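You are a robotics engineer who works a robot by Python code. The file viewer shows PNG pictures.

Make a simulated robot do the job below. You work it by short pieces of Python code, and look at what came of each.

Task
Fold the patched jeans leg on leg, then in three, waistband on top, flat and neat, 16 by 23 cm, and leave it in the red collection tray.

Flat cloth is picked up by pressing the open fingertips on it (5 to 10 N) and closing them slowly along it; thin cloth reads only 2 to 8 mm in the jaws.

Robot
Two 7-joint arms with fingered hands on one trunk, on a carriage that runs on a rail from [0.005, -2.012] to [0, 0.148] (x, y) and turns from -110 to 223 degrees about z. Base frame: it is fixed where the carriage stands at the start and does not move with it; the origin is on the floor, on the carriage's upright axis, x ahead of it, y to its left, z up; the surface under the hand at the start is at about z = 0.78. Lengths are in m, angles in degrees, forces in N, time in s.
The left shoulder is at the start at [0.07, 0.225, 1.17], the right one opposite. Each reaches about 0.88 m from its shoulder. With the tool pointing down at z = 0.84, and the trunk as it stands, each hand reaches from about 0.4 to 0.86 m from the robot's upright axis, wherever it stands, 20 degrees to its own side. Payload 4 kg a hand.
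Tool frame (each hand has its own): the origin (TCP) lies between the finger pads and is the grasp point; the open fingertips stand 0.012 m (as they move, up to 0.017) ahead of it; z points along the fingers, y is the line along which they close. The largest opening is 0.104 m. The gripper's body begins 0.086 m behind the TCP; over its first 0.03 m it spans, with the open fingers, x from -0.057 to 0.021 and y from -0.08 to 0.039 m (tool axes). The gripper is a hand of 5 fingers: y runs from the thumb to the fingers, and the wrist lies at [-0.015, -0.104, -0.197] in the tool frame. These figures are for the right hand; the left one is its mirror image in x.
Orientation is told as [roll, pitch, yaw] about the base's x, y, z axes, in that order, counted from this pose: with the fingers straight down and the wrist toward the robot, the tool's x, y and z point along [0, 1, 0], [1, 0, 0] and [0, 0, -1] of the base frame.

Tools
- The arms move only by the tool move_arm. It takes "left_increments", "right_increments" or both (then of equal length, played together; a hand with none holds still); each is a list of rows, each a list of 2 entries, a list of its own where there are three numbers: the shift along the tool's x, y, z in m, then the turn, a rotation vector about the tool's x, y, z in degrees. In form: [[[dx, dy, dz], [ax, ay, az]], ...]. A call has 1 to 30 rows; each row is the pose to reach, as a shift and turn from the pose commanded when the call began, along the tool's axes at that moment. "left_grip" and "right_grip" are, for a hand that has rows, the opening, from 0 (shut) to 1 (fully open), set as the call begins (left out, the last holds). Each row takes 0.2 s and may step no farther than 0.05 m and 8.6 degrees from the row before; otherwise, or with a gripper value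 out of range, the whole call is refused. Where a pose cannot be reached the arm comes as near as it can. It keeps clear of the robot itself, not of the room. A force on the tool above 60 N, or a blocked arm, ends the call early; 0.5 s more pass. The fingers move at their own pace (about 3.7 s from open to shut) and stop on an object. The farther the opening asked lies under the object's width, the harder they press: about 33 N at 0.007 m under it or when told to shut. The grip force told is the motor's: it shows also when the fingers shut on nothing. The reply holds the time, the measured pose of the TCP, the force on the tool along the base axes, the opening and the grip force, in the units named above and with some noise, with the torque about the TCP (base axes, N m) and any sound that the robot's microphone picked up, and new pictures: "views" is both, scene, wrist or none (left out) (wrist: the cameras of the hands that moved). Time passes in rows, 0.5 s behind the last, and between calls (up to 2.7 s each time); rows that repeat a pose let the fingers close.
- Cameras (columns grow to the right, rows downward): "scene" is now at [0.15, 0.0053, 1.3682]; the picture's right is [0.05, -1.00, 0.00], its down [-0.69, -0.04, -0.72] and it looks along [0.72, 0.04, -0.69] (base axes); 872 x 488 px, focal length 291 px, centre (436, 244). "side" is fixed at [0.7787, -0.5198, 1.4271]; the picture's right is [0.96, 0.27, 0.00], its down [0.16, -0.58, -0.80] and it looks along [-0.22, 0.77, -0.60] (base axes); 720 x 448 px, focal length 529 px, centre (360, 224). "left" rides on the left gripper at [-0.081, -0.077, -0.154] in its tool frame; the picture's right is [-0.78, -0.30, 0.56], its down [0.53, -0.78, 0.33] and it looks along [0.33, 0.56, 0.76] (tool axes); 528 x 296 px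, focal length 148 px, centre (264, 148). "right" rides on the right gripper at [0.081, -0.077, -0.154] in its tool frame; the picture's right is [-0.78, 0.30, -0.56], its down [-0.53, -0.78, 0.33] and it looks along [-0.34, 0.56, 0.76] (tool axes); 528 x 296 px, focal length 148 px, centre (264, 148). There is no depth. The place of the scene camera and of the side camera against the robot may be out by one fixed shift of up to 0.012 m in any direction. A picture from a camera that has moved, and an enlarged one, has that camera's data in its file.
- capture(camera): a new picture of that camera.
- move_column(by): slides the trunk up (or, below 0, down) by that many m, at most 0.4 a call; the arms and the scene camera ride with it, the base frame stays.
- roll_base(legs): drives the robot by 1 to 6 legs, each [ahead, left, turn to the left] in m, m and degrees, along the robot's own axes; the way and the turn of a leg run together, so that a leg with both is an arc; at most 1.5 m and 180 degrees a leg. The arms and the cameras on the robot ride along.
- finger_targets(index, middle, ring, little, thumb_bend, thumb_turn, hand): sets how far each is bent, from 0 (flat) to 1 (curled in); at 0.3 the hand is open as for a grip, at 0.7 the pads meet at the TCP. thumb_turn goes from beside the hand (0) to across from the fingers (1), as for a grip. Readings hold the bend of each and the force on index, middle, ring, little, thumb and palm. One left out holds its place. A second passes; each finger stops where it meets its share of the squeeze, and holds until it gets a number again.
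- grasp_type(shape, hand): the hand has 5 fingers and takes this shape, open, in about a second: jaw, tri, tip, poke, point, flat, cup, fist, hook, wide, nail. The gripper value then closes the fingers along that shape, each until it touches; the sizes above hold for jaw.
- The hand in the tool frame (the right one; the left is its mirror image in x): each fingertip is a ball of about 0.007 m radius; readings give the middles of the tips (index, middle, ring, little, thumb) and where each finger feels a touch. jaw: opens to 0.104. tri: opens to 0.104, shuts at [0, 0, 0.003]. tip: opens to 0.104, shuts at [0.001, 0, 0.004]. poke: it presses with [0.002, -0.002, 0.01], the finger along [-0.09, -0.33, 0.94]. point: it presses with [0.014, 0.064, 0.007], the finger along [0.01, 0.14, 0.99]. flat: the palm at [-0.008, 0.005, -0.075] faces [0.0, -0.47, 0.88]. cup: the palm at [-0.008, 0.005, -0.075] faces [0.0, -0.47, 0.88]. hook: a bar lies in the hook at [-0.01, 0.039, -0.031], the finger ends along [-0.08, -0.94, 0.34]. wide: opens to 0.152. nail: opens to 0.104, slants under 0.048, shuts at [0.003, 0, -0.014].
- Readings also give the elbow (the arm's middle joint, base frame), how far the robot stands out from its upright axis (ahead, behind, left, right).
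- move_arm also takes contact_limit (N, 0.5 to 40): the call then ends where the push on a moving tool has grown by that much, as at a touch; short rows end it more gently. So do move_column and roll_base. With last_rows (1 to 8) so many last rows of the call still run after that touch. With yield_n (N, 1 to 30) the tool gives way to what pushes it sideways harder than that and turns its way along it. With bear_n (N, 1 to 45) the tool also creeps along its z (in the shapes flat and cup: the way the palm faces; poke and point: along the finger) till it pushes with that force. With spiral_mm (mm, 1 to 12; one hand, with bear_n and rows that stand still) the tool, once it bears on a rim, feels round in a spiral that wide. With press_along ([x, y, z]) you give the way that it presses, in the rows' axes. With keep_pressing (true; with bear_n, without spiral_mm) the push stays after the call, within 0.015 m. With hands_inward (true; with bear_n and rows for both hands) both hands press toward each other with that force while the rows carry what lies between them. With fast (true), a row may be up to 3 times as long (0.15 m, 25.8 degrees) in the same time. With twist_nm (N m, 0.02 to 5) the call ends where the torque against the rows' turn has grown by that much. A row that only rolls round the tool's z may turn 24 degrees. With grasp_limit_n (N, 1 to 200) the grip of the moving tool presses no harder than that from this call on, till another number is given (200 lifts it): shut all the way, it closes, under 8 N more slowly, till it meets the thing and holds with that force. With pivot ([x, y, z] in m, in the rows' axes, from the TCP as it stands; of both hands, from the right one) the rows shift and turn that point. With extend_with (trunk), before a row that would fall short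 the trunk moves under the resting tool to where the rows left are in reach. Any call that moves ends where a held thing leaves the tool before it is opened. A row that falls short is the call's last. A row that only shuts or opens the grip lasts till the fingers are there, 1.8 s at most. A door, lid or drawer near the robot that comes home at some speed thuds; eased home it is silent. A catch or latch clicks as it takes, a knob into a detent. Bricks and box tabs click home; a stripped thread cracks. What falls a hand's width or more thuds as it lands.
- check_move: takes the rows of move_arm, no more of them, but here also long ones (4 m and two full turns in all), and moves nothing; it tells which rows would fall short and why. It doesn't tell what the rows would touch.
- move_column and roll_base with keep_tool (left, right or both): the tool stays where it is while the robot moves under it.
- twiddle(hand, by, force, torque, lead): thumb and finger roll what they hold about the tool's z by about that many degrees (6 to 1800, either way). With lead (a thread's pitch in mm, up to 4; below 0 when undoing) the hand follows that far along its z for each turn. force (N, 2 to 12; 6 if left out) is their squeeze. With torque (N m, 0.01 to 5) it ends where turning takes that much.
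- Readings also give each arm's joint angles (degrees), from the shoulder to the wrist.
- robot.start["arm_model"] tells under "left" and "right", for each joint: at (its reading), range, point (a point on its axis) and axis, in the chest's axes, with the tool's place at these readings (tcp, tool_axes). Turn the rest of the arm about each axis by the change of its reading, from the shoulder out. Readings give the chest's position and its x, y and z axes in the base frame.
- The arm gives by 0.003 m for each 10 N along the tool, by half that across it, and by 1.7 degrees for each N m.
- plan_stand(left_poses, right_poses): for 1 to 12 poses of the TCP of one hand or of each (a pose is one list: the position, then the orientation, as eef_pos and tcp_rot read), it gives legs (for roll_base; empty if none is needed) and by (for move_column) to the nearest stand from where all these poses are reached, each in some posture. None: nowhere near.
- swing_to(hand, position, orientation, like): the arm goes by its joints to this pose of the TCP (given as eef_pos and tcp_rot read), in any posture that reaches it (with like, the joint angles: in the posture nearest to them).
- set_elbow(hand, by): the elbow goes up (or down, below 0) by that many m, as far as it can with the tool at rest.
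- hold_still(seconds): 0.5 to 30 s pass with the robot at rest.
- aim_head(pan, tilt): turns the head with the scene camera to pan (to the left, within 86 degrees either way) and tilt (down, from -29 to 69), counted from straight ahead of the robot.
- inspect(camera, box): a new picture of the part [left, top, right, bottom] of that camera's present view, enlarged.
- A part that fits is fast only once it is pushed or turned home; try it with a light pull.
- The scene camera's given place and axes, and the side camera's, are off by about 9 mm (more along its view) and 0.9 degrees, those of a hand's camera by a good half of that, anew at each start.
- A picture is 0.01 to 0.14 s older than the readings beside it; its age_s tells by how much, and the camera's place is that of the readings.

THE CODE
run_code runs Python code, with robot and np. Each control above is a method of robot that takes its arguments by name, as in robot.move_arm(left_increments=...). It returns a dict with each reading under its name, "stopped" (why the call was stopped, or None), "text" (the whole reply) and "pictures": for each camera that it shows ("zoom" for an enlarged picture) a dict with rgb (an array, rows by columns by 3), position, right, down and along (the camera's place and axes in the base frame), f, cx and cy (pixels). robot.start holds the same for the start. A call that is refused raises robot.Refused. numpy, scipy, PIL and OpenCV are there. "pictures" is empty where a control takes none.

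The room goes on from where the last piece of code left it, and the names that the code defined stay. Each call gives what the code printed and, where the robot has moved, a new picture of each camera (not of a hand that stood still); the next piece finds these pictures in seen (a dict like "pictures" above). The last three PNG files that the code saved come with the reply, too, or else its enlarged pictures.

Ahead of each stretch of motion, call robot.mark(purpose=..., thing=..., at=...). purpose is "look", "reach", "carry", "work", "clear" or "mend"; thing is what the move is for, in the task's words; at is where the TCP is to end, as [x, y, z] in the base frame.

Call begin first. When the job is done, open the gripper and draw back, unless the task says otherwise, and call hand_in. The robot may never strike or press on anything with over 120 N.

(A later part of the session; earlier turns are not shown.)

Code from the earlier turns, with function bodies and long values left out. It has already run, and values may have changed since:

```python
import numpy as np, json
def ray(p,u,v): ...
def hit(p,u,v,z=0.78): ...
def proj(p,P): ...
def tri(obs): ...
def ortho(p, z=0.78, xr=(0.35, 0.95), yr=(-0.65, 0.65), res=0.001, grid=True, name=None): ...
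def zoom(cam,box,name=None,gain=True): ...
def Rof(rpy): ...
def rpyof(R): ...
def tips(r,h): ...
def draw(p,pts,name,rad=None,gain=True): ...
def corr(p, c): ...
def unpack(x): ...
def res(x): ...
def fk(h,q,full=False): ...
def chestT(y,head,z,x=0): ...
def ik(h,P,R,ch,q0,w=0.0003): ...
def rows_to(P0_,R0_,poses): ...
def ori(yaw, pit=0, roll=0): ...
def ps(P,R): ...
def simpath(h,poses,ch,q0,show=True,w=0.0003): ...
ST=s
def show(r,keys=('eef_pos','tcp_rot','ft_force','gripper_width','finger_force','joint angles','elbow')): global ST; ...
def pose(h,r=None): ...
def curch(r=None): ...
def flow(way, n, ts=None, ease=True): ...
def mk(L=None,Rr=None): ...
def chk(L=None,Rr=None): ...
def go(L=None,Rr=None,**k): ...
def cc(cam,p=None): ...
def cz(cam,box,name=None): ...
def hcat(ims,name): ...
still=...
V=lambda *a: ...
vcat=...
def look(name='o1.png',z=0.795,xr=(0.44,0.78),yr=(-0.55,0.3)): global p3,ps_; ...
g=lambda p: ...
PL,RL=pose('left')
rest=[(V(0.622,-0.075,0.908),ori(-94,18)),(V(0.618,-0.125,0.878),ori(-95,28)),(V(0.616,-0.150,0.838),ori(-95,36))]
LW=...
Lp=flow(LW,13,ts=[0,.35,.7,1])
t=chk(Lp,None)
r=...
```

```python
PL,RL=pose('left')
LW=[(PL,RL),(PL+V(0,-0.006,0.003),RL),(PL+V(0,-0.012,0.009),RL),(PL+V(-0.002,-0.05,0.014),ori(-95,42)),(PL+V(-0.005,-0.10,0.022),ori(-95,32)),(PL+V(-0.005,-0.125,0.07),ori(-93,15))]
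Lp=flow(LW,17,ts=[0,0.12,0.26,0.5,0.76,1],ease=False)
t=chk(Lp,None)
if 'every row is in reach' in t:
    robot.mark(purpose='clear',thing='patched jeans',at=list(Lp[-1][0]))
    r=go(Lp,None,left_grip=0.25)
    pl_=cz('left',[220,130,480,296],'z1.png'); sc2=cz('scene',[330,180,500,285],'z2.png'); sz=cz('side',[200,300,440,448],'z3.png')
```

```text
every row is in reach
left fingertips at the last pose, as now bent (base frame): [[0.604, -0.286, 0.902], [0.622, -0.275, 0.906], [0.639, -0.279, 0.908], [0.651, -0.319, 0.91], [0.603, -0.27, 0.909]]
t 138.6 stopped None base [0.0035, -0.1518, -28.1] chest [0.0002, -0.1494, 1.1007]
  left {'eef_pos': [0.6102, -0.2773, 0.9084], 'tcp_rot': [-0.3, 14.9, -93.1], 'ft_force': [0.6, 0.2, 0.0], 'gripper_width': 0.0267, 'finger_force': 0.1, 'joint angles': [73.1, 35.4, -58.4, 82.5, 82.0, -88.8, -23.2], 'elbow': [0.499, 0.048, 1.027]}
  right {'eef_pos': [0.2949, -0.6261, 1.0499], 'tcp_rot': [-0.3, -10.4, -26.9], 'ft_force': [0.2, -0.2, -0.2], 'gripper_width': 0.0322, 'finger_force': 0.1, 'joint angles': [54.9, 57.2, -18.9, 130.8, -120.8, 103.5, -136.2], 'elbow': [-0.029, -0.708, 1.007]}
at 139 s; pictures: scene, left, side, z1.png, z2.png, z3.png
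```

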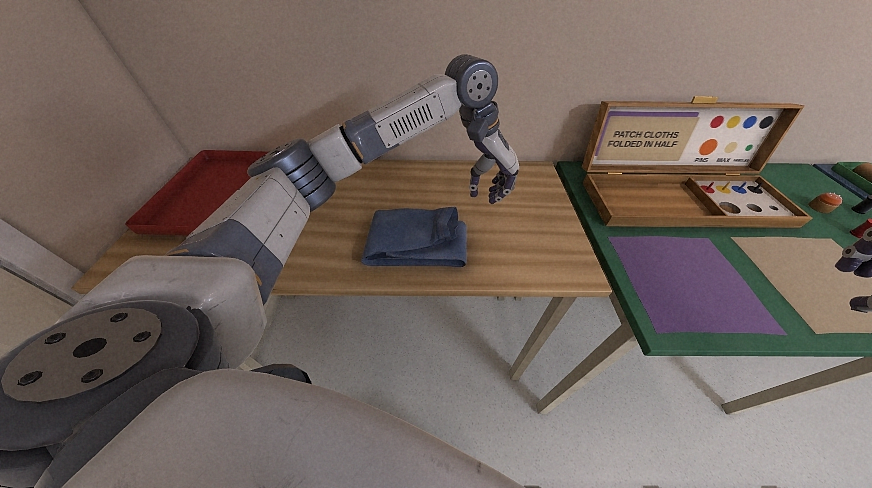

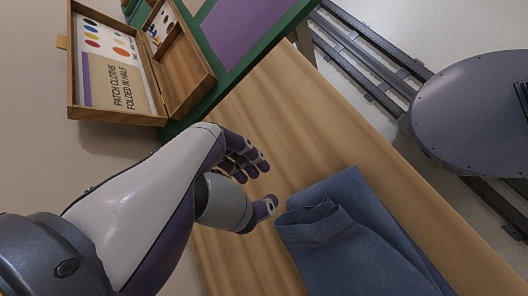

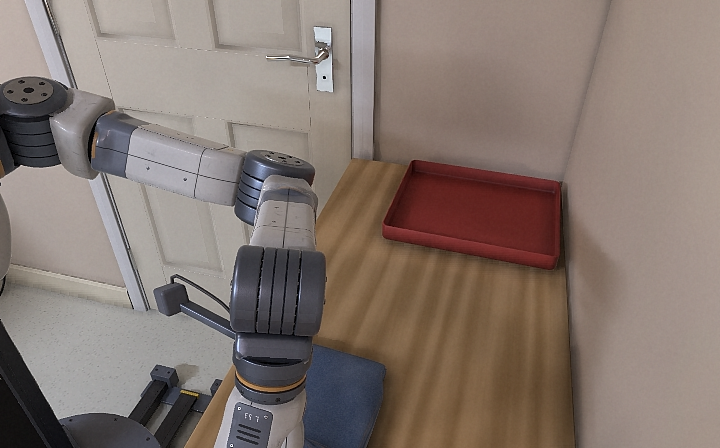

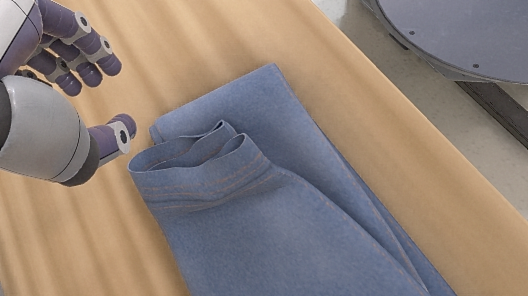

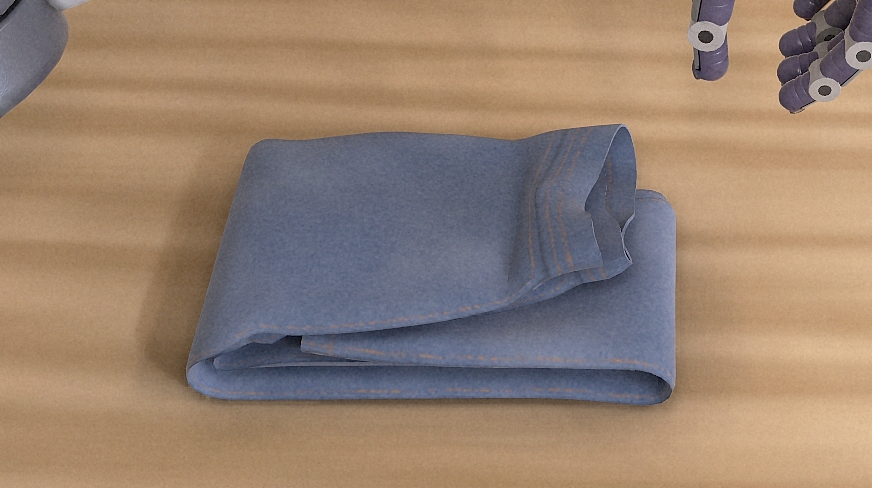

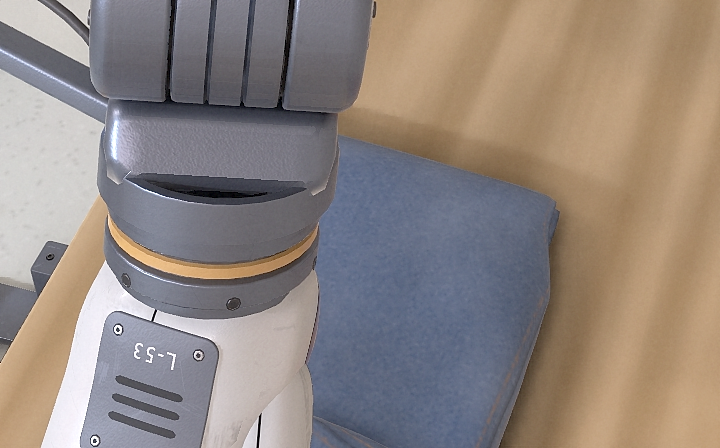

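```python
for n,o in {'top corner':[(sc2,601,264),(pl_,246,135)],'under corner':[(sc2,632,262),(pl_,223,121)],'band inner':[(sc2,622,125),(pl_,129,165)],'A outer':[(sc2,672,385),(pl_,275,64)],'A inner':[(sc2,662,194),(pl_,151,127)],'band base':[(sc2,530,286),(pl_,276,166)]}.items():
    X,e=tri(o); print(n,X.round(4),np.round(e,4))
ps_=cz('scene',[300,150,560,300]); pl3=cz('left',[240,140,480,296])
hcat([ortho(ps_,z=0.797,xr=(0.46,0.76),yr=(-0.30,0.04),res=0.0006),ortho(pl3,z=0.797,xr=(0.46,0.76),yr=(-0.30,0.04),res=0.0006)],'o1.png')
# reach for the carry
qL=ST['left_joint angles']
pl=[(V(0.602,-0.22,0.80),ori(-92,12)),(V(0.602,-0.205,0.805),ori(-92,30)),(V(0.602,-0.15,0.92),ori(-92,25)),(V(0.602,-0.06,1.03),ori(-92,20))]
a=simpath('left',pl,curch(),qL)
for head,y0,zc in((-28,0.148,1.10),(-45,0.148,1.10),(-45,0.148,1.18),(-20,0.10,1.15)):
    print(head,y0,zc)
    pl=[(V(0.62,0.25,1.03),ori(-110,25)),(V(0.72,0.35,1.03),ori(-145,30)),(V(0.83,0.42,1.02),ori(-180,35)),(V(0.82,0.42,0.96),ori(-180,35)),(V(0.75,0.42,0.90),ori(-180,42)),(V(0.70,0.42,0.825),ori(-180,48))]
    b=simpath('left',pl,chestT(y0,head,zc),a[-1])
```

```text
top corner [ 0.5609 -0.2071  0.8308] [0.0003 0.0003]
under corner [ 0.5711 -0.2227  0.8216] [0.0006 0.0006]
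band inner [ 0.6719 -0.2244  0.82  ] [0.0024 0.0024]
A outer [ 0.5102 -0.2404  0.8028] [0.0002 0.0002]
A inner [ 0.6395 -0.2448  0.801 ] [0.0015 0.0015]
band base [ 0.5578 -0.175   0.817 ] [0.0014 0.0014]
l [ 0.602 -0.22   0.8  ] [ 59.  46. -59.  91.  80. -75. -28.] 0.0 0.0 elbow [0.47 0.12 0.98] wr [ 0.62 -0.16  1.01]
l [ 0.602 -0.205  0.805] [ 66.  40. -66.  86.  74. -90. -23.] 0.0 0.0 elbow [0.49 0.08 1.  ] wr [ 0.62 -0.21  1.03]
l [ 0.602 -0.15   0.92 ] [ 73.  50. -58.  94.  85. -98. -24.] 0.0 0.0 elbow [0.48 0.13 1.04] wr [ 0.62 -0.14  1.14]
l [ 0.602 -0.06   1.03 ] [  80.   62.  -50.   95.   97. -107.  -29.] 0.0 0.0 elbow [0.46 0.19 1.08] wr [ 0.62 -0.03  1.25]
-28 0.148 1.1
l [0.62 0.25 1.03] [  84.   59.  -54.   89.   96. -113.  -49.] 0.0 0.0 elbow [0.47 0.47 1.09] wr [0.64 0.26 1.25]
l [0.72 0.35 1.03] [ 102.   60.  -80.   66.   94. -113. -109.] 0.0 0.0 elbow [0.46 0.48 1.14] wr [0.72 0.33 1.25]
l [0.83 0.42 1.02] [ 108.   50.  -97.   32.   90. -103. -170.] 0.0056 2.0 elbow [0.48 0.43 1.17] wr [0.79 0.4  1.24]
l [0.82 0.42 0.96] [ 102.   54.  -97.   38.   92.  -99. -168.] 0.0 0.0 elbow [0.48 0.45 1.14] wr [0.79 0.4  1.18]
l [0.75 0.42 0.9 ] [  98.   76.  -98.   79.   89.  -86. -149.] 0.0 0.0 elbow [0.41 0.55 1.11] wr [0.7  0.4  1.12]
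l [0.7   0.42  0.825] [  92.   85. -103.   97.   81.  -70. -139.] 0.0 0.0 elbow [0.37 0.59 1.1 ] wr [0.62 0.4  1.03]
-45 0.148 1.1
l [0.62 0.25 1.03] [  78.   89.  -51.  100.  105. -109.  -49.] 0.0 0.0 elbow [0.46 0.48 1.11] wr [0.64 0.26 1.25]
l [0.72 0.35 1.03] [   8.  106.   -2.   77.  111. -102. -112.] 0.0 0.0 elbow [0.44 0.48 1.19] wr [0.72 0.33 1.25]
l [0.83 0.42 1.02] [ -43.  104.   54.   44.   90. -106. -170.] 0.001 0.4 elbow [0.49 0.44 1.16] wr [0.8  0.4  1.24]
l [0.82 0.42 0.96] [ -45.   97.   52.   53.   90. -101. -166.] 0.0 0.0 elbow [0.48 0.46 1.13] wr [0.79 0.4  1.18]
l [0.75 0.42 0.9 ] [ -46.   74.   63.   86.   75. -100. -154.] 0.0 0.0 elbow [0.41 0.53 1.04] wr [0.7  0.4  1.12]
l [0.7   0.42  0.825] [ -49.   59.   59.  102.   66.  -90. -150.] 0.0 0.0 elbow [0.34 0.55 0.99] wr [0.62 0.4  1.03]
-45 0.148 1.18
l [0.62 0.25 1.03] [ 73.  95. -62. 105. 104. -94. -53.] 0.0 0.0 elbow [0.44 0.5  1.19] wr [0.64 0.26 1.25]
l [0.72 0.35 1.03] [  73.   93.  -61.   82.   96. -104. -109.] 0.0 0.0 elbow [0.45 0.49 1.19] wr [0.72 0.33 1.25]
l [0.83 0.42 1.02] [  80.   82.  -63.   50.   78. -104. -169.] 0.0 0.0 elbow [0.49 0.45 1.18] wr [0.8  0.4  1.24]
l [0.82 0.42 0.96] [  71.   86.  -68.   56.   88.  -94. -165.] 0.0 0.0 elbow [0.48 0.47 1.17] wr [0.79 0.4  1.18]
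l [0.75 0.42 0.9 ] [  67.  102.  -84.   85.   94.  -69. -152.] 0.0 0.0 elbow [0.41 0.53 1.2 ] wr [0.7  0.4  1.12]
l [0.7   0.42  0.825] [  62.  106.  -97.   98.   85.  -47. -140.] 0.0 0.0 elbow [0.39 0.54 1.21] wr [0.62 0.4  1.03]
-20 0.1 1.15
l [0.62 0.25 1.03] [  79.   54.  -55.   87.   92. -109.  -57.] 0.0 0.0 elbow [0.43 0.46 1.12] wr [0.64 0.26 1.25]
l [0.72 0.35 1.03] [  88.   52.  -64.   61.   83. -113. -116.] 0.0 0.0 elbow [0.44 0.45 1.15] wr [0.72 0.33 1.25]
l [0.83 0.42 1.02] [ 100.   45.  -95.   32.   90.  -95. -170.] 0.0146 5.3 elbow [0.46 0.41 1.19] wr [0.77 0.39 1.24]
l [0.82 0.42 0.96] [  94.   47.  -92.   35.   90.  -92. -170.] 0.009 3.4 elbow [0.46 0.42 1.17] wr [0.77 0.4  1.18]
l [0.75 0.42 0.9 ] [  88.   65.  -93.   69.   89.  -80. -156.] 0.0 0.0 elbow [0.4  0.52 1.14] wr [0.7  0.4  1.12]
l [0.7   0.42  0.825] [  80.   74.  -97.   87.   82.  -64. -145.] 0.0 0.0 elbow [0.35 0.55 1.13] wr [0.62 0.4  1.03]
at 139 s; pictures: o1.png
```

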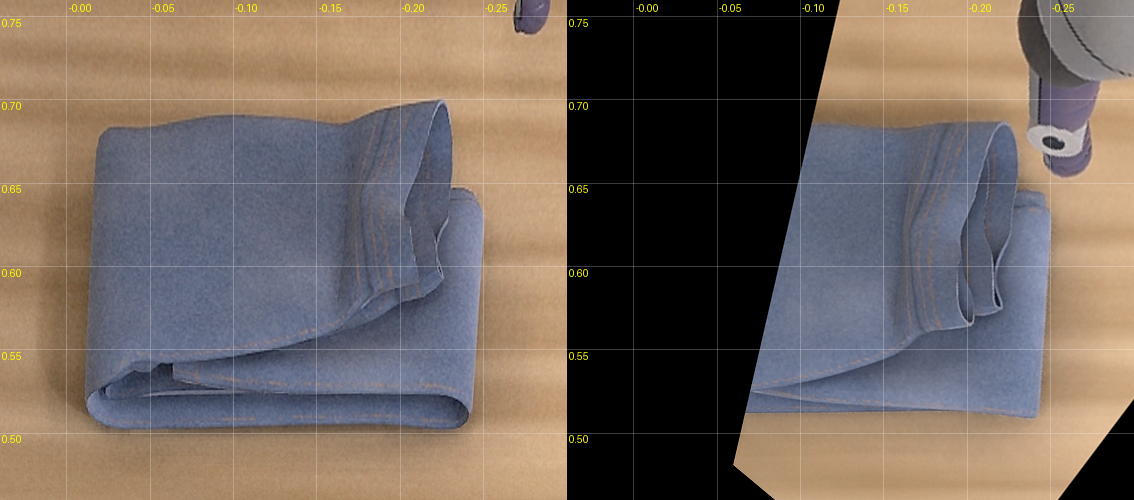

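```python
robot.mark(purpose='reach',thing='folded jeans',at=[0.602,-0.217,0.80])
LW=[pose('left'),(V(0.604,-0.228,0.885),ori(-92,13)),(V(0.602,-0.215,0.845),ori(-92,12))]
Lp=flow(LW,9)
t=chk(Lp,None)
r=go(Lp,None,left_grip=0.66)
sc2=cz('scene',[350,150,520,285],'z2.png'); print(tips(r,'left').round(4))
```

```text
every row is in reach
left fingertips at the last pose, as now bent (base frame): [[0.596, -0.234, 0.837], [0.613, -0.234, 0.837], [0.63, -0.236, 0.841], [0.645, -0.242, 0.852], [0.603, -0.194, 0.846]]
t 140.8 stopped None base [0.0035, -0.1518, -28.1] chest [0.0002, -0.1494, 1.1008]
  left {'eef_pos': [0.6026, -0.2155, 0.845], 'tcp_rot': [0.1, 12.1, -92.1], 'ft_force': [0.6, 0.2, 0.0], 'gripper_width': 0.0681, 'finger_force': 0.0, 'joint angles': [61.7, 47.0, -55.8, 92.6, 82.1, -80.4, -26.1], 'elbow': [0.473, 0.123, 0.995]}
  right {'eef_pos': [0.2949, -0.626, 1.05], 'tcp_rot': [-0.3, -10.4, -26.9], 'ft_force': [0.0, -0.3, -0.2], 'gripper_width': 0.0322, 'finger_force': 0.0, 'joint angles': [54.9, 57.2, -18.9, 130.8, -120.8, 103.5, -136.2], 'elbow': [-0.029, -0.708, 1.007]}
[[ 0.5954 -0.2542  0.8325]
 [ 0.6126 -0.2551  0.8317]
 [ 0.6289 -0.2576  0.8357]
 [ 0.6436 -0.2594  0.8484]
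 [ 0.6041 -0.173   0.8509]]
at 141 s; pictures: scene, left, side, z2.png
```

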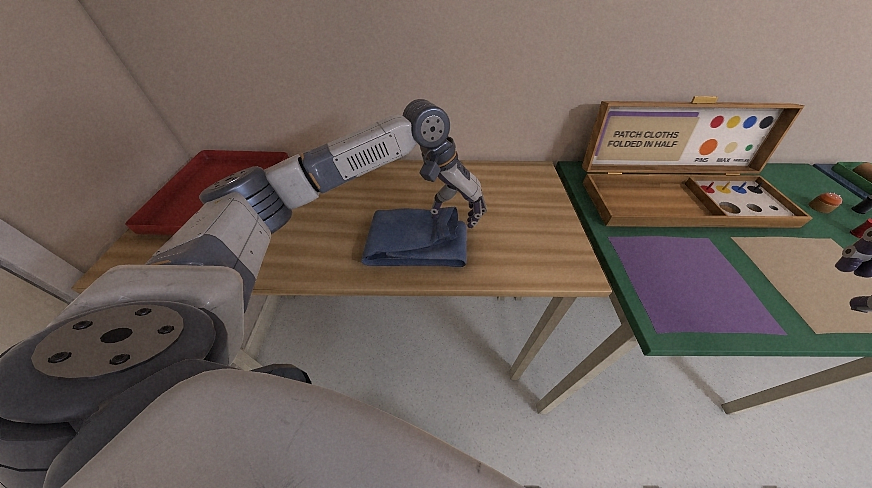

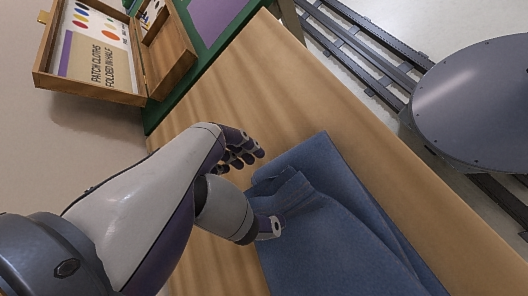

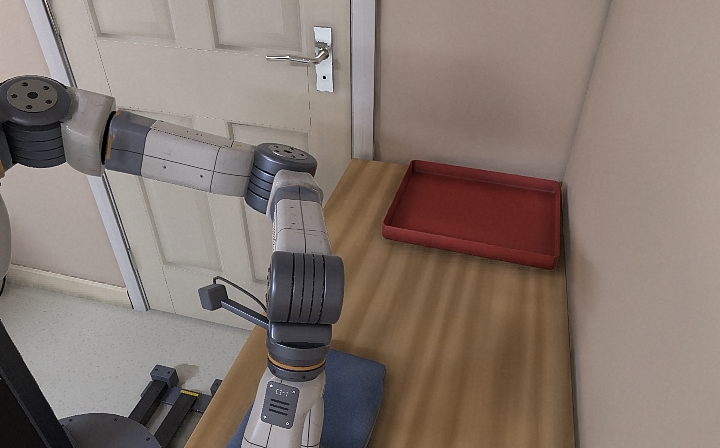

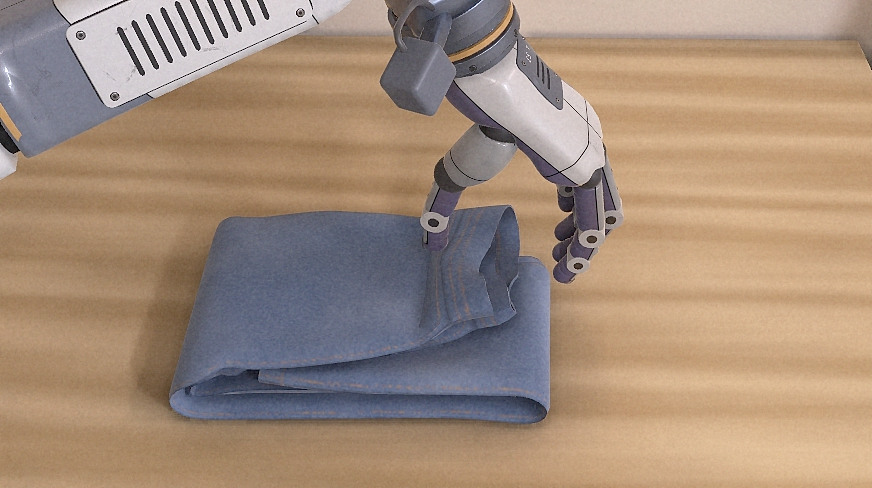

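```python
Ld=[(V(0.602,-0.2185,z),ori(-92,11.2)) for z in np.linspace(0.838,0.794,8)]
r=go(Ld,None,contact_limit=5)
r=robot.move_arm(left_increments=still(3),bear_n=6); show(r)
print(r['left_finger forces'],r['left_moment']); print(tips(r,'left').round(4))
sc2=cz('scene',[350,170,520,285],'z2.png'); pl_=cz('left',[200,100,400,270],'z1.png')
```

```text
t 143.5 stopped stopped in row 8 (left hand): the force on the tool changed by as much as was asked; the commanded pose now lies on the row's line, as far along as the tool got base [0.0035, -0.1518, -28.1] chest [-0.0001, -0.1492, 1.1007]
  left {'eef_pos': [0.601, -0.2188, 0.8001], 'tcp_rot': [0.1, 11.3, -91.6], 'ft_force': [0.7, 0.2, 1.9], 'gripper_width': 0.069, 'finger_force': 0.0, 'joint angles': [57.0, 46.4, -56.6, 91.4, 79.5, -75.2, -27.5], 'elbow': [0.466, 0.124, 0.976]}
  right {'eef_pos': [0.2945, -0.626, 1.0501], 'tcp_rot': [-0.4, -10.4, -26.9], 'ft_force': [0.4, -0.2, -0.1], 'gripper_width': 0.0322, 'finger_force': 0.0, 'joint angles': [54.9, 57.2, -18.9, 130.8, -120.8, 103.5, -136.2], 'elbow': [-0.029, -0.708, 1.007]}
t 144.6 stopped None base [0.0035, -0.1518, -28.1] chest [-0.0002, -0.1491, 1.1008]
  left {'eef_pos': [0.6017, -0.2165, 0.7987], 'tcp_rot': [0.2, 11.5, -91.5], 'ft_force': [0.5, 1.7, 4.4], 'gripper_width': 0.0483, 'finger_force': 2.5, 'joint angles': [56.9, 46.6, -56.6, 91.4, 79.4, -75.2, -27.6], 'elbow': [0.465, 0.125, 0.976]}
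  right {'eef_pos': [0.2945, -0.6257, 1.0501], 'tcp_rot': [-0.3, -10.4, -26.9], 'ft_force': [0.3, -0.2, 0.0], 'gripper_width': 0.0322, 'finger_force': 0.0, 'joint angles': [54.9, 57.2, -18.9, 130.8, -120.8, 103.5, -136.2], 'elbow': [-0.029, -0.708, 1.007]}
[0.0, 0.0, 0.1, 0.0, 0.0, 0.0] [0.1, 0.09, -0.03]
[[ 0.5948 -0.2442  0.789 ]
 [ 0.6125 -0.246   0.7885]
 [ 0.6281 -0.2443  0.7927]
 [ 0.6426 -0.2485  0.8046]
 [ 0.6023 -0.1832  0.8025]]
at 145 s; pictures: scene, left, side, z2.png, z1.png
```

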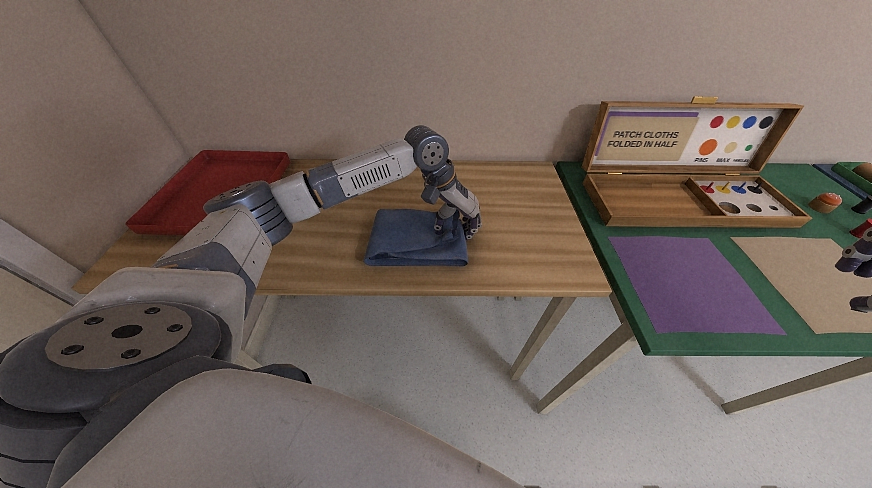

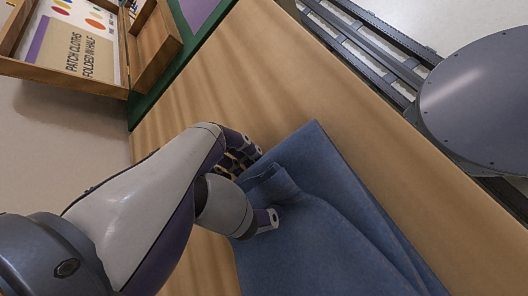

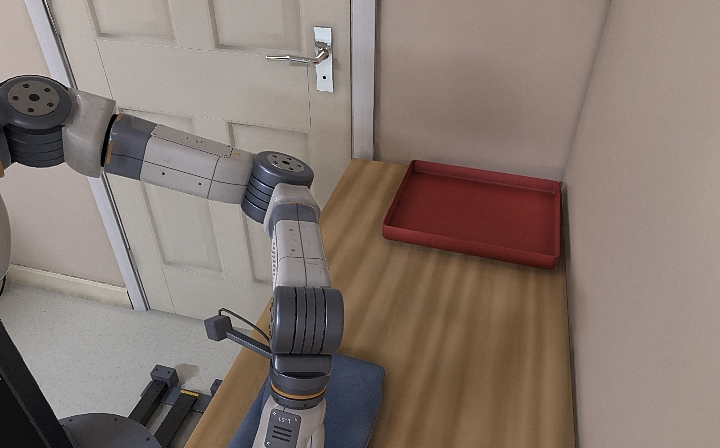

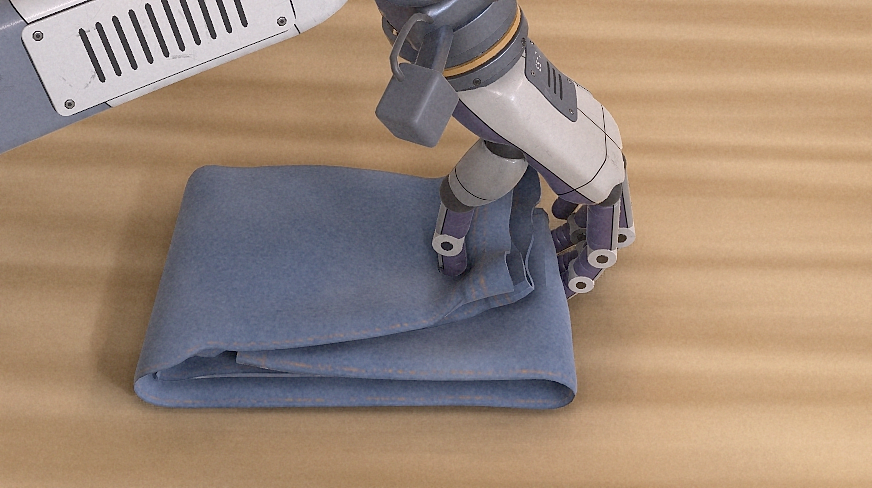

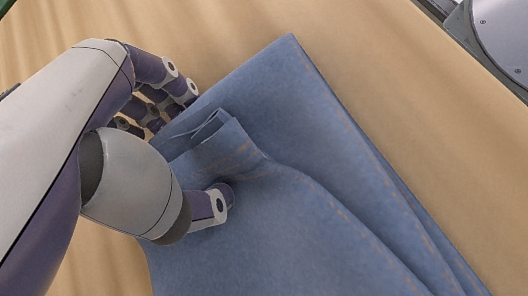

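```python
PL,RL=pose('left')
pp=[14.5,16.3,18.6,21.5,25,27,27,27,27]
Lp=[(PL+V(0,0.0028*min(i+1,6),0),ori(-91.5,pp[i])) for i in range(9)]
robot.mark(purpose='reach',thing='folded jeans',at=list(Lp[-1][0]))
r=go(Lp,None,left_grip=0,bear_n=5)
print(r['left_finger forces'],r['left_moment'],r['left_fingertips']); print(tips(r,'left').round(4))
sc2=cz('scene',[350,170,520,285],'z2.png'); pl_=cz('left',[200,100,400,270],'z1.png')
```

```text
t 147.2 stopped None base [0.0035, -0.1518, -28.1] chest [-0.0002, -0.1494, 1.1008]
  left {'eef_pos': [0.6023, -0.2031, 0.8027], 'tcp_rot': [-0.1, 26.6, -91.7], 'ft_force': [0.0, -1.0, 4.7], 'gripper_width': 0.0117, 'finger_force': 33.2, 'joint angles': [63.4, 41.4, -62.6, 87.5, 74.0, -88.2, -23.5], 'elbow': [0.481, 0.089, 0.989]}
  right {'eef_pos': [0.2945, -0.626, 1.0501], 'tcp_rot': [-0.3, -10.4, -26.9], 'ft_force': [0.2, -0.1, -0.2], 'gripper_width': 0.0322, 'finger_force': 0.1, 'joint angles': [54.9, 57.2, -18.9, 130.8, -120.8, 103.5, -136.2], 'elbow': [-0.029, -0.708, 1.007]}
[0.0, 0.1, 0.1, 0.0, 0.1, 0.1] [-0.03, 0.11, -0.08] [[-0.0047, 0.015, 0.0033], [0.0116, 0.012, 0.0025], [0.0265, 0.0095, 0.0013], [0.0432, 0.0096, -0.0119], [-0.0047, -0.0102, 0.0011]]
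[[ 0.5972 -0.2149  0.793 ]
 [ 0.6136 -0.213   0.7951]
 [ 0.6286 -0.2118  0.7972]
 [ 0.6451 -0.2183  0.809 ]
 [ 0.5979 -0.1934  0.8063]]
at 147 s; pictures: scene, left, side, z2.png, z1.png
```

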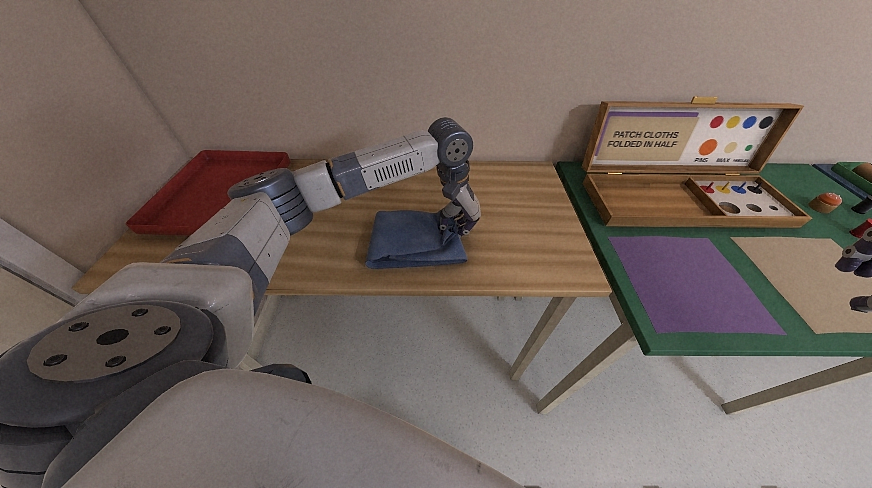

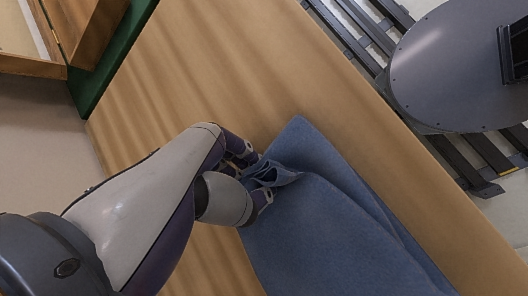

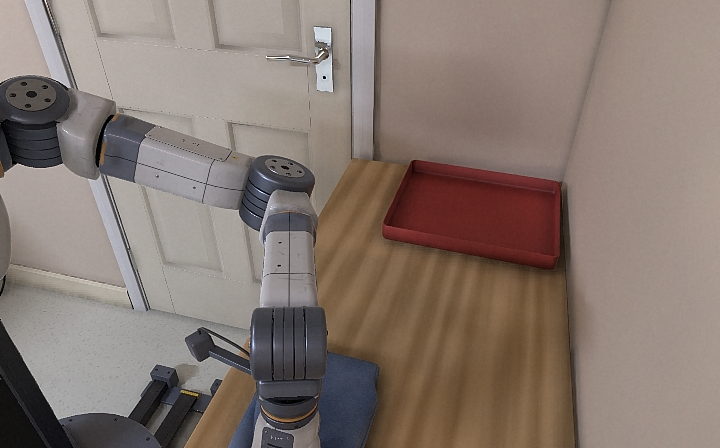

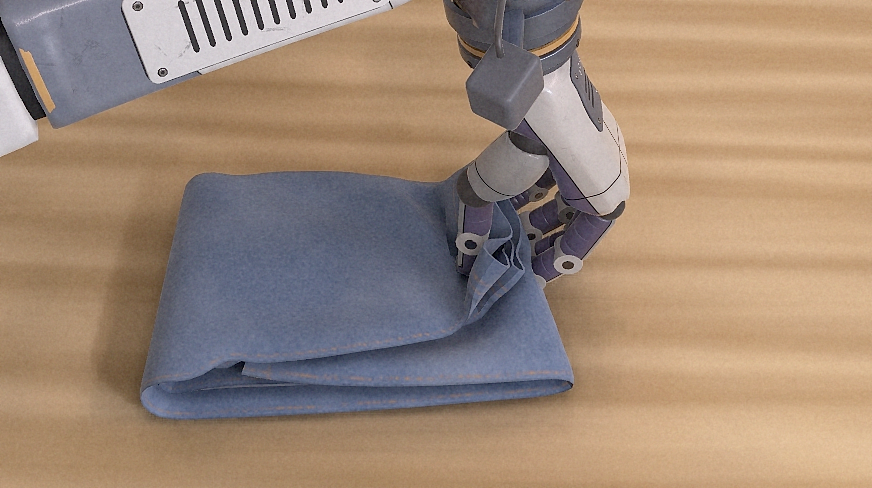

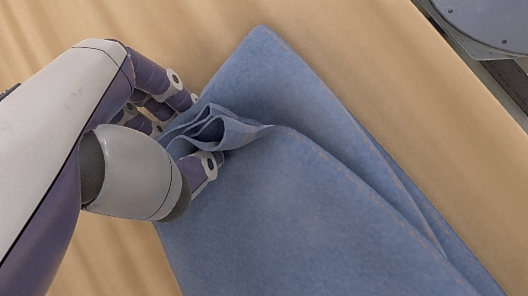

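```python
LW=[pose('left'),(V(0.602,-0.196,0.84),ori(-91.7,27)),(V(0.602,-0.172,0.885),ori(-91.7,25))]
Lp=flow(LW,8)
robot.mark(purpose='carry',thing='folded jeans',at=[0.745,0.36,0.83])
r=go(Lp,None); print(r['left_fingertips'])
sc2=cz('scene',[340,150,520,285],'z2.png'); pl_=cz('left',[180,80,400,280],'z1.png'); pr_=cz('right',[0,0,120,130],'z3.png')
```

```text
t 149.4 stopped None base [0.0035, -0.1518, -28.1] chest [0.0005, -0.1492, 1.1007]
  left {'eef_pos': [0.6016, -0.1704, 0.8823], 'tcp_rot': [-0.1, 25.2, -92.1], 'ft_force': [0.6, 0.1, -1.4], 'gripper_width': 0.0048, 'finger_force': 33.0, 'joint angles': [68.1, 46.9, -57.4, 93.1, 80.5, -95.7, -23.3], 'elbow': [0.483, 0.118, 1.02]}
  right {'eef_pos': [0.2951, -0.6259, 1.05], 'tcp_rot': [-0.4, -10.4, -26.9], 'ft_force': [0.4, 0.0, -0.1], 'gripper_width': 0.0322, 'finger_force': 0.0, 'joint angles': [54.9, 57.2, -18.9, 130.8, -120.8, 103.5, -136.2], 'elbow': [-0.029, -0.708, 1.007]}
[[-0.0046, 0.0138, 0.0048], [0.0114, 0.0103, 0.0034], [0.0267, 0.0051, 0.0013], [0.043, 0.0054, -0.0119], [-0.0036, -0.0106, 0.0017]]
at 149 s; pictures: scene, left, side, z2.png, z1.png, z3.png
```

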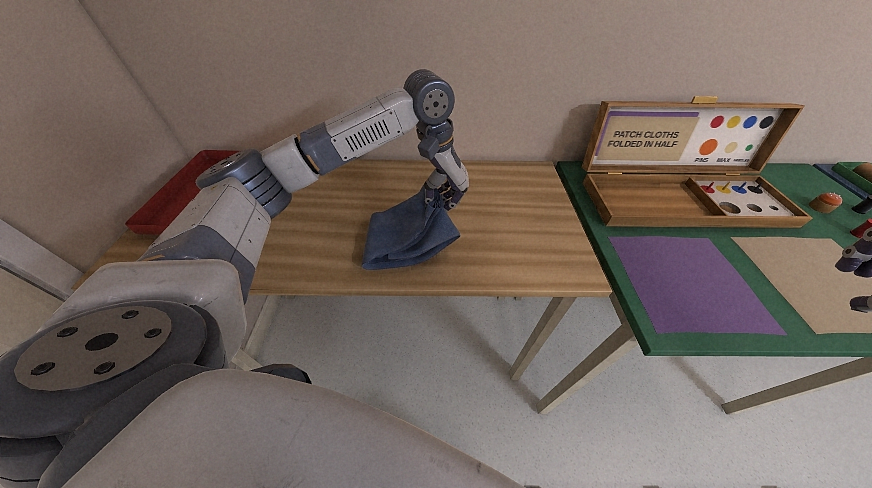

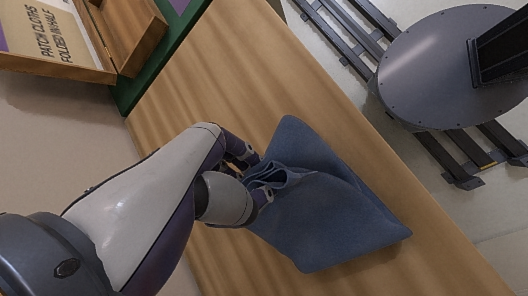

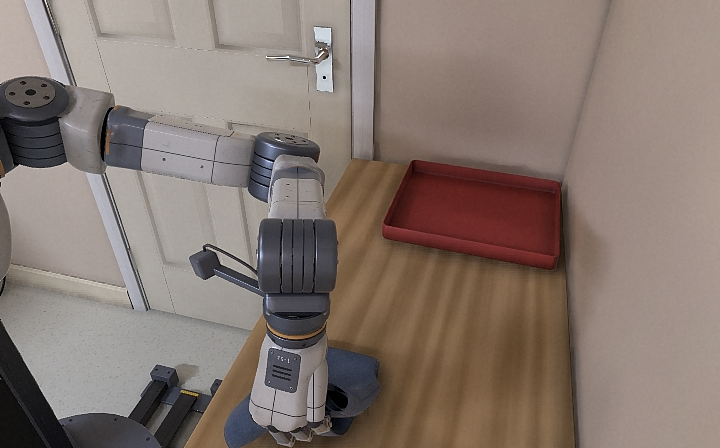

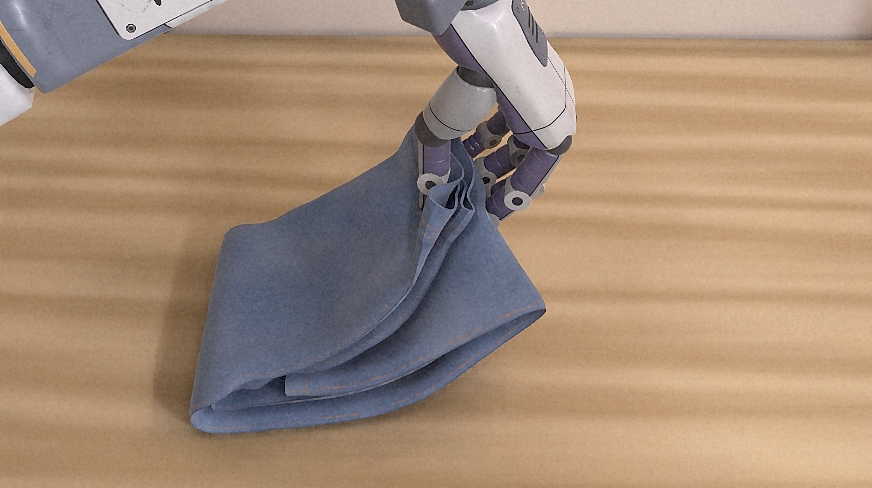

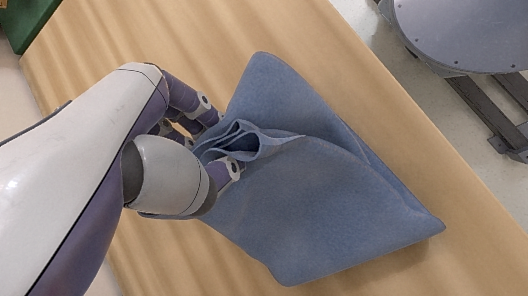

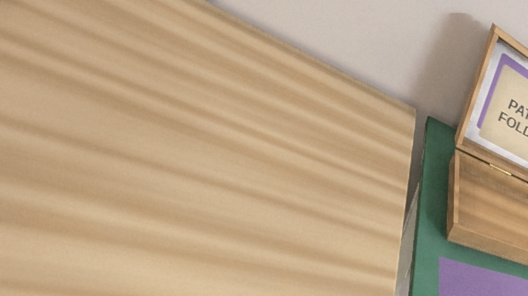

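```python
LW=[pose('left'),(V(0.603,-0.135,0.925),ori(-92,24)),(V(0.606,-0.095,0.958),ori(-92,23)),(V(0.61,-0.065,0.978),ori(-92,22))]
Lp=flow(LW,10)
t=chk(Lp,None)
if 'every row is in reach' in t:
    robot.mark(purpose='carry',thing='folded jeans',at=[0.745,0.356,0.835])
    r=go(Lp,None); print(r['left_fingertips'])
    if r['stopped'] is None:
        r=robot.move_column(by=0.075); show(r); print(r['left_fingertips'])
sc2=cz('scene',[290,120,480,290],'z2.png'); pl_=cz('left',[180,80,400,280],'z1.png'); sz=cz('side',[160,150,440,448],'z3.png')
```

```text
every row is in reach
left fingertips at the last pose, as now bent (base frame): [[0.605, -0.076, 0.968], [0.621, -0.074, 0.97], [0.637, -0.071, 0.975], [0.653, -0.076, 0.987], [0.606, -0.054, 0.98]]
t 151.9 stopped None base [0.0035, -0.1518, -28.1] chest [0.0006, -0.1492, 1.1007]
  left {'eef_pos': [0.6101, -0.0653, 0.9779], 'tcp_rot': [-0.1, 22.0, -91.8], 'ft_force': [0.4, -0.2, -2.2], 'gripper_width': 0.0048, 'finger_force': 33.0, 'joint angles': [72.2, 60.8, -48.3, 95.8, 91.9, -103.9, -30.6], 'elbow': [0.457, 0.191, 1.059]}
  right {'eef_pos': [0.2952, -0.6259, 1.05], 'tcp_rot': [-0.4, -10.4, -26.9], 'ft_force': [0.5, 0.1, 0.0], 'gripper_width': 0.0322, 'finger_force': 0.0, 'joint angles': [54.9, 57.2, -18.9, 130.8, -120.8, 103.5, -136.2], 'elbow': [-0.029, -0.708, 1.007]}
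[[-0.0046, 0.0138, 0.0048], [0.0114, 0.0103, 0.0034], [0.0267, 0.0051, 0.0013], [0.043, 0.0054, -0.0119], [-0.0032, -0.0094, 0.0025]]
t 153.7 stopped None base [0.0035, -0.1518, -28.1] chest [0.0009, -0.1494, 1.1761]
  left {'eef_pos': [0.6108, -0.0652, 1.052], 'tcp_rot': [-0.1, 22.0, -91.8], 'ft_force': [0.6, 0.0, -2.5], 'gripper_width': 0.0048, 'finger_force': 33.1, 'joint angles': [73.1, 61.2, -49.7, 95.7, 92.3, -103.2, -30.7], 'elbow': [0.457, 0.192, 1.137]}
  right {'eef_pos': [0.2953, -0.6259, 1.1243], 'tcp_rot': [-0.4, -10.4, -26.9], 'ft_force': [0.2, -0.5, -0.2], 'gripper_width': 0.0322, 'finger_force': 0.0, 'joint angles': [54.7, 57.3, -18.9, 131.0, -120.8, 103.4, -136.1], 'elbow': [-0.03, -0.708, 1.082]}
[[-0.0046, 0.0138, 0.0048], [0.0114, 0.0103, 0.0034], [0.0267, 0.0051, 0.0013], [0.043, 0.0054, -0.0119], [-0.0032, -0.0094, 0.0025]]
at 155 s; pictures: scene, right, left, side, z2.png, z1.png, z3.png
```

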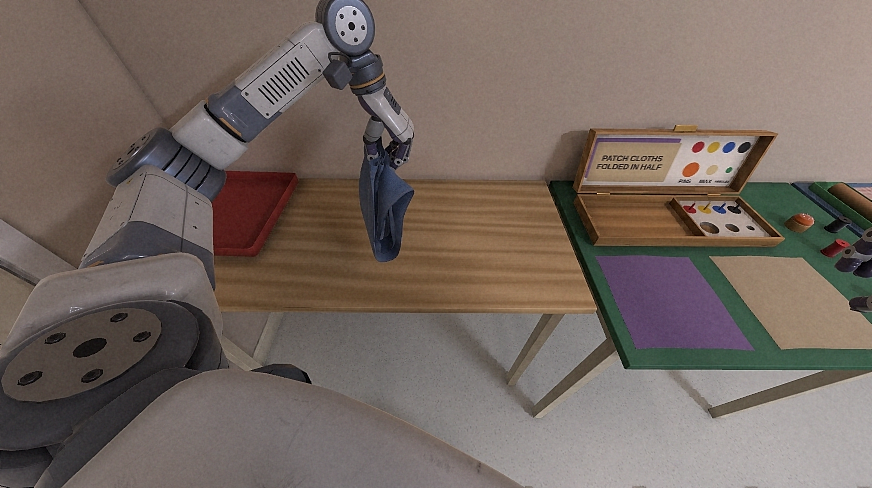

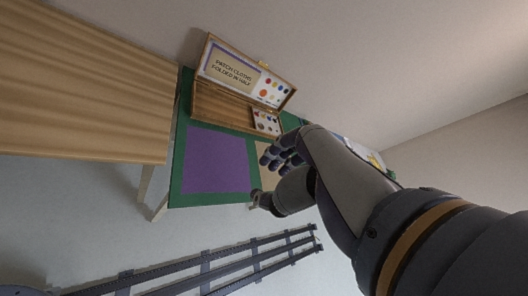

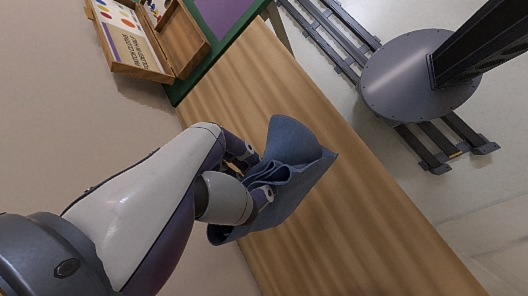

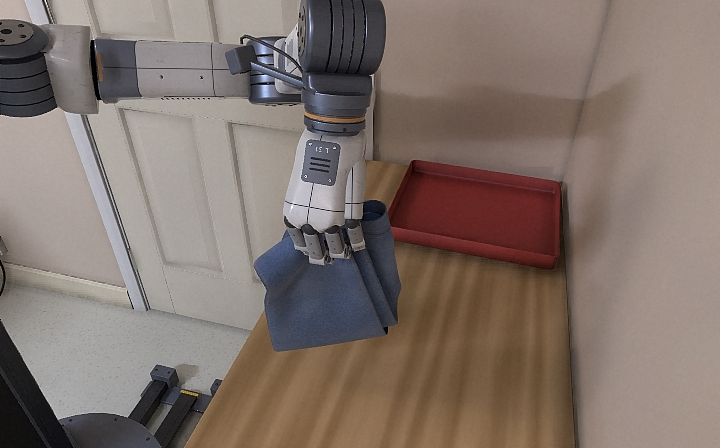

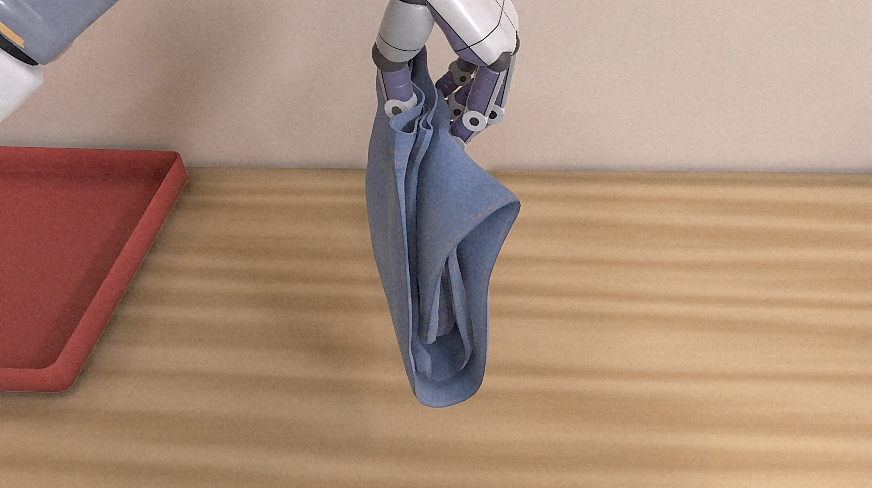

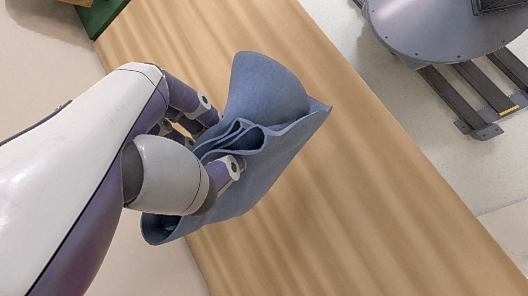

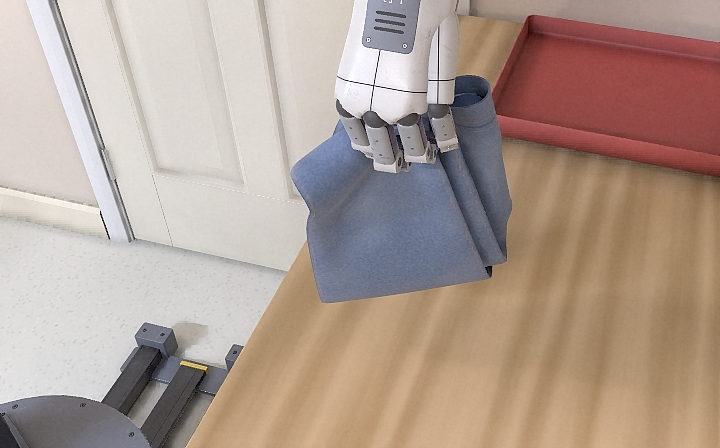

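```python
print('near bottom',tri([(sc2,438,403),(sz,325,301),(pl_,331,109)]))
Lp=flow([pose('left'),(V(0.745,0.14,1.055),ori(-92,24))],12)
a=simpath('left',[Lp[-1]],curch(),ST['left_joint angles'])
t=chk(Lp,None)
if 'every row is in reach' in t:
    robot.mark(purpose='carry',thing='folded jeans',at=[0.745,0.356,0.835])
    r=go(Lp,None); print(r['left_fingertips'])
    if r['stopped'] is None:
        r=robot.roll_base(legs=[[-0.134,0.2516,0]]); show(r); print(r['left_fingertips'])
        sz=cz('side',[350,20,620,300],'z3.png'); pl_=cz('left',[130,40,430,290],'z1.png')
```

```text
near bottom (array([ 0.53056593, -0.05687344,  0.840342  ]), [np.float64(0.01090878440899159), np.float64(0.01111861517658795), np.float64(0.0143970008493002)])
l [0.745 0.14  1.055] [  85.   62.  -55.   49.   81. -108.  -77.] 0.0 0.0 elbow [0.46 0.19 1.17] wr [0.76 0.15 1.28]
every row is in reach
left fingertips at the last pose, as now bent (base frame): [[0.739, 0.129, 1.045], [0.755, 0.132, 1.048], [0.771, 0.135, 1.053], [0.787, 0.129, 1.064], [0.74, 0.15, 1.058]]
t 157.8 stopped None base [0.0035, -0.1518, -28.1] chest [0.0007, -0.149, 1.176]
  left {'eef_pos': [0.744, 0.1404, 1.0555], 'tcp_rot': [0.1, 23.8, -91.8], 'ft_force': [0.6, 0.0, -2.1], 'gripper_width': 0.0039, 'finger_force': 32.6, 'joint angles': [82.4, 61.1, -49.8, 49.6, 77.9, -109.7, -76.9], 'elbow': [0.461, 0.19, 1.165]}
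  right {'eef_pos': [0.2952, -0.6254, 1.125], 'tcp_rot': [-0.4, -10.4, -26.9], 'ft_force': [0.2, -0.2, -0.1], 'gripper_width': 0.0322, 'finger_force': 0.1, 'joint angles': [54.9, 57.2, -18.9, 130.9, -120.8, 103.5, -136.1], 'elbow': [-0.029, -0.708, 1.082]}
[[-0.0075, 0.0137, 0.0056], [0.0114, 0.0112, 0.0044], [0.0267, 0.0051, 0.0013], [0.043, 0.0054, -0.0119], [-0.0051, -0.0108, 0.0019]]
t 160.7 stopped None base [0.0023, 0.1363, -28.0] chest [0.0002, 0.1343, 1.176]
  left {'eef_pos': [0.7446, 0.4212, 1.0556], 'tcp_rot': [0.2, 23.9, -91.9], 'ft_force': [0.5, -0.1, -2.3], 'gripper_width': 0.0023, 'finger_force': 33.1, 'joint angles': [82.4, 61.2, -49.8, 49.8, 77.9, -109.6, -76.8], 'elbow': [0.461, 0.473, 1.165]}
  right {'eef_pos': [0.2934, -0.3429, 1.1246], 'tcp_rot': [-0.3, -10.4, -27.0], 'ft_force': [0.0, -0.2, 0.0], 'gripper_width': 0.0322, 'finger_force': 0.1, 'joint angles': [54.9, 57.2, -18.9, 130.9, -120.8, 103.5, -136.1], 'elbow': [-0.031, -0.424, 1.082]}
[[-0.0073, 0.0141, 0.0047], [0.0096, 0.0099, 0.0047], [0.0277, 0.0037, 0.0012], [0.0428, 0.0032, -0.0126], [-0.005, -0.0107, 0.0034]]
at 162 s; pictures: scene, right, left, side, z3.png, z1.png
```

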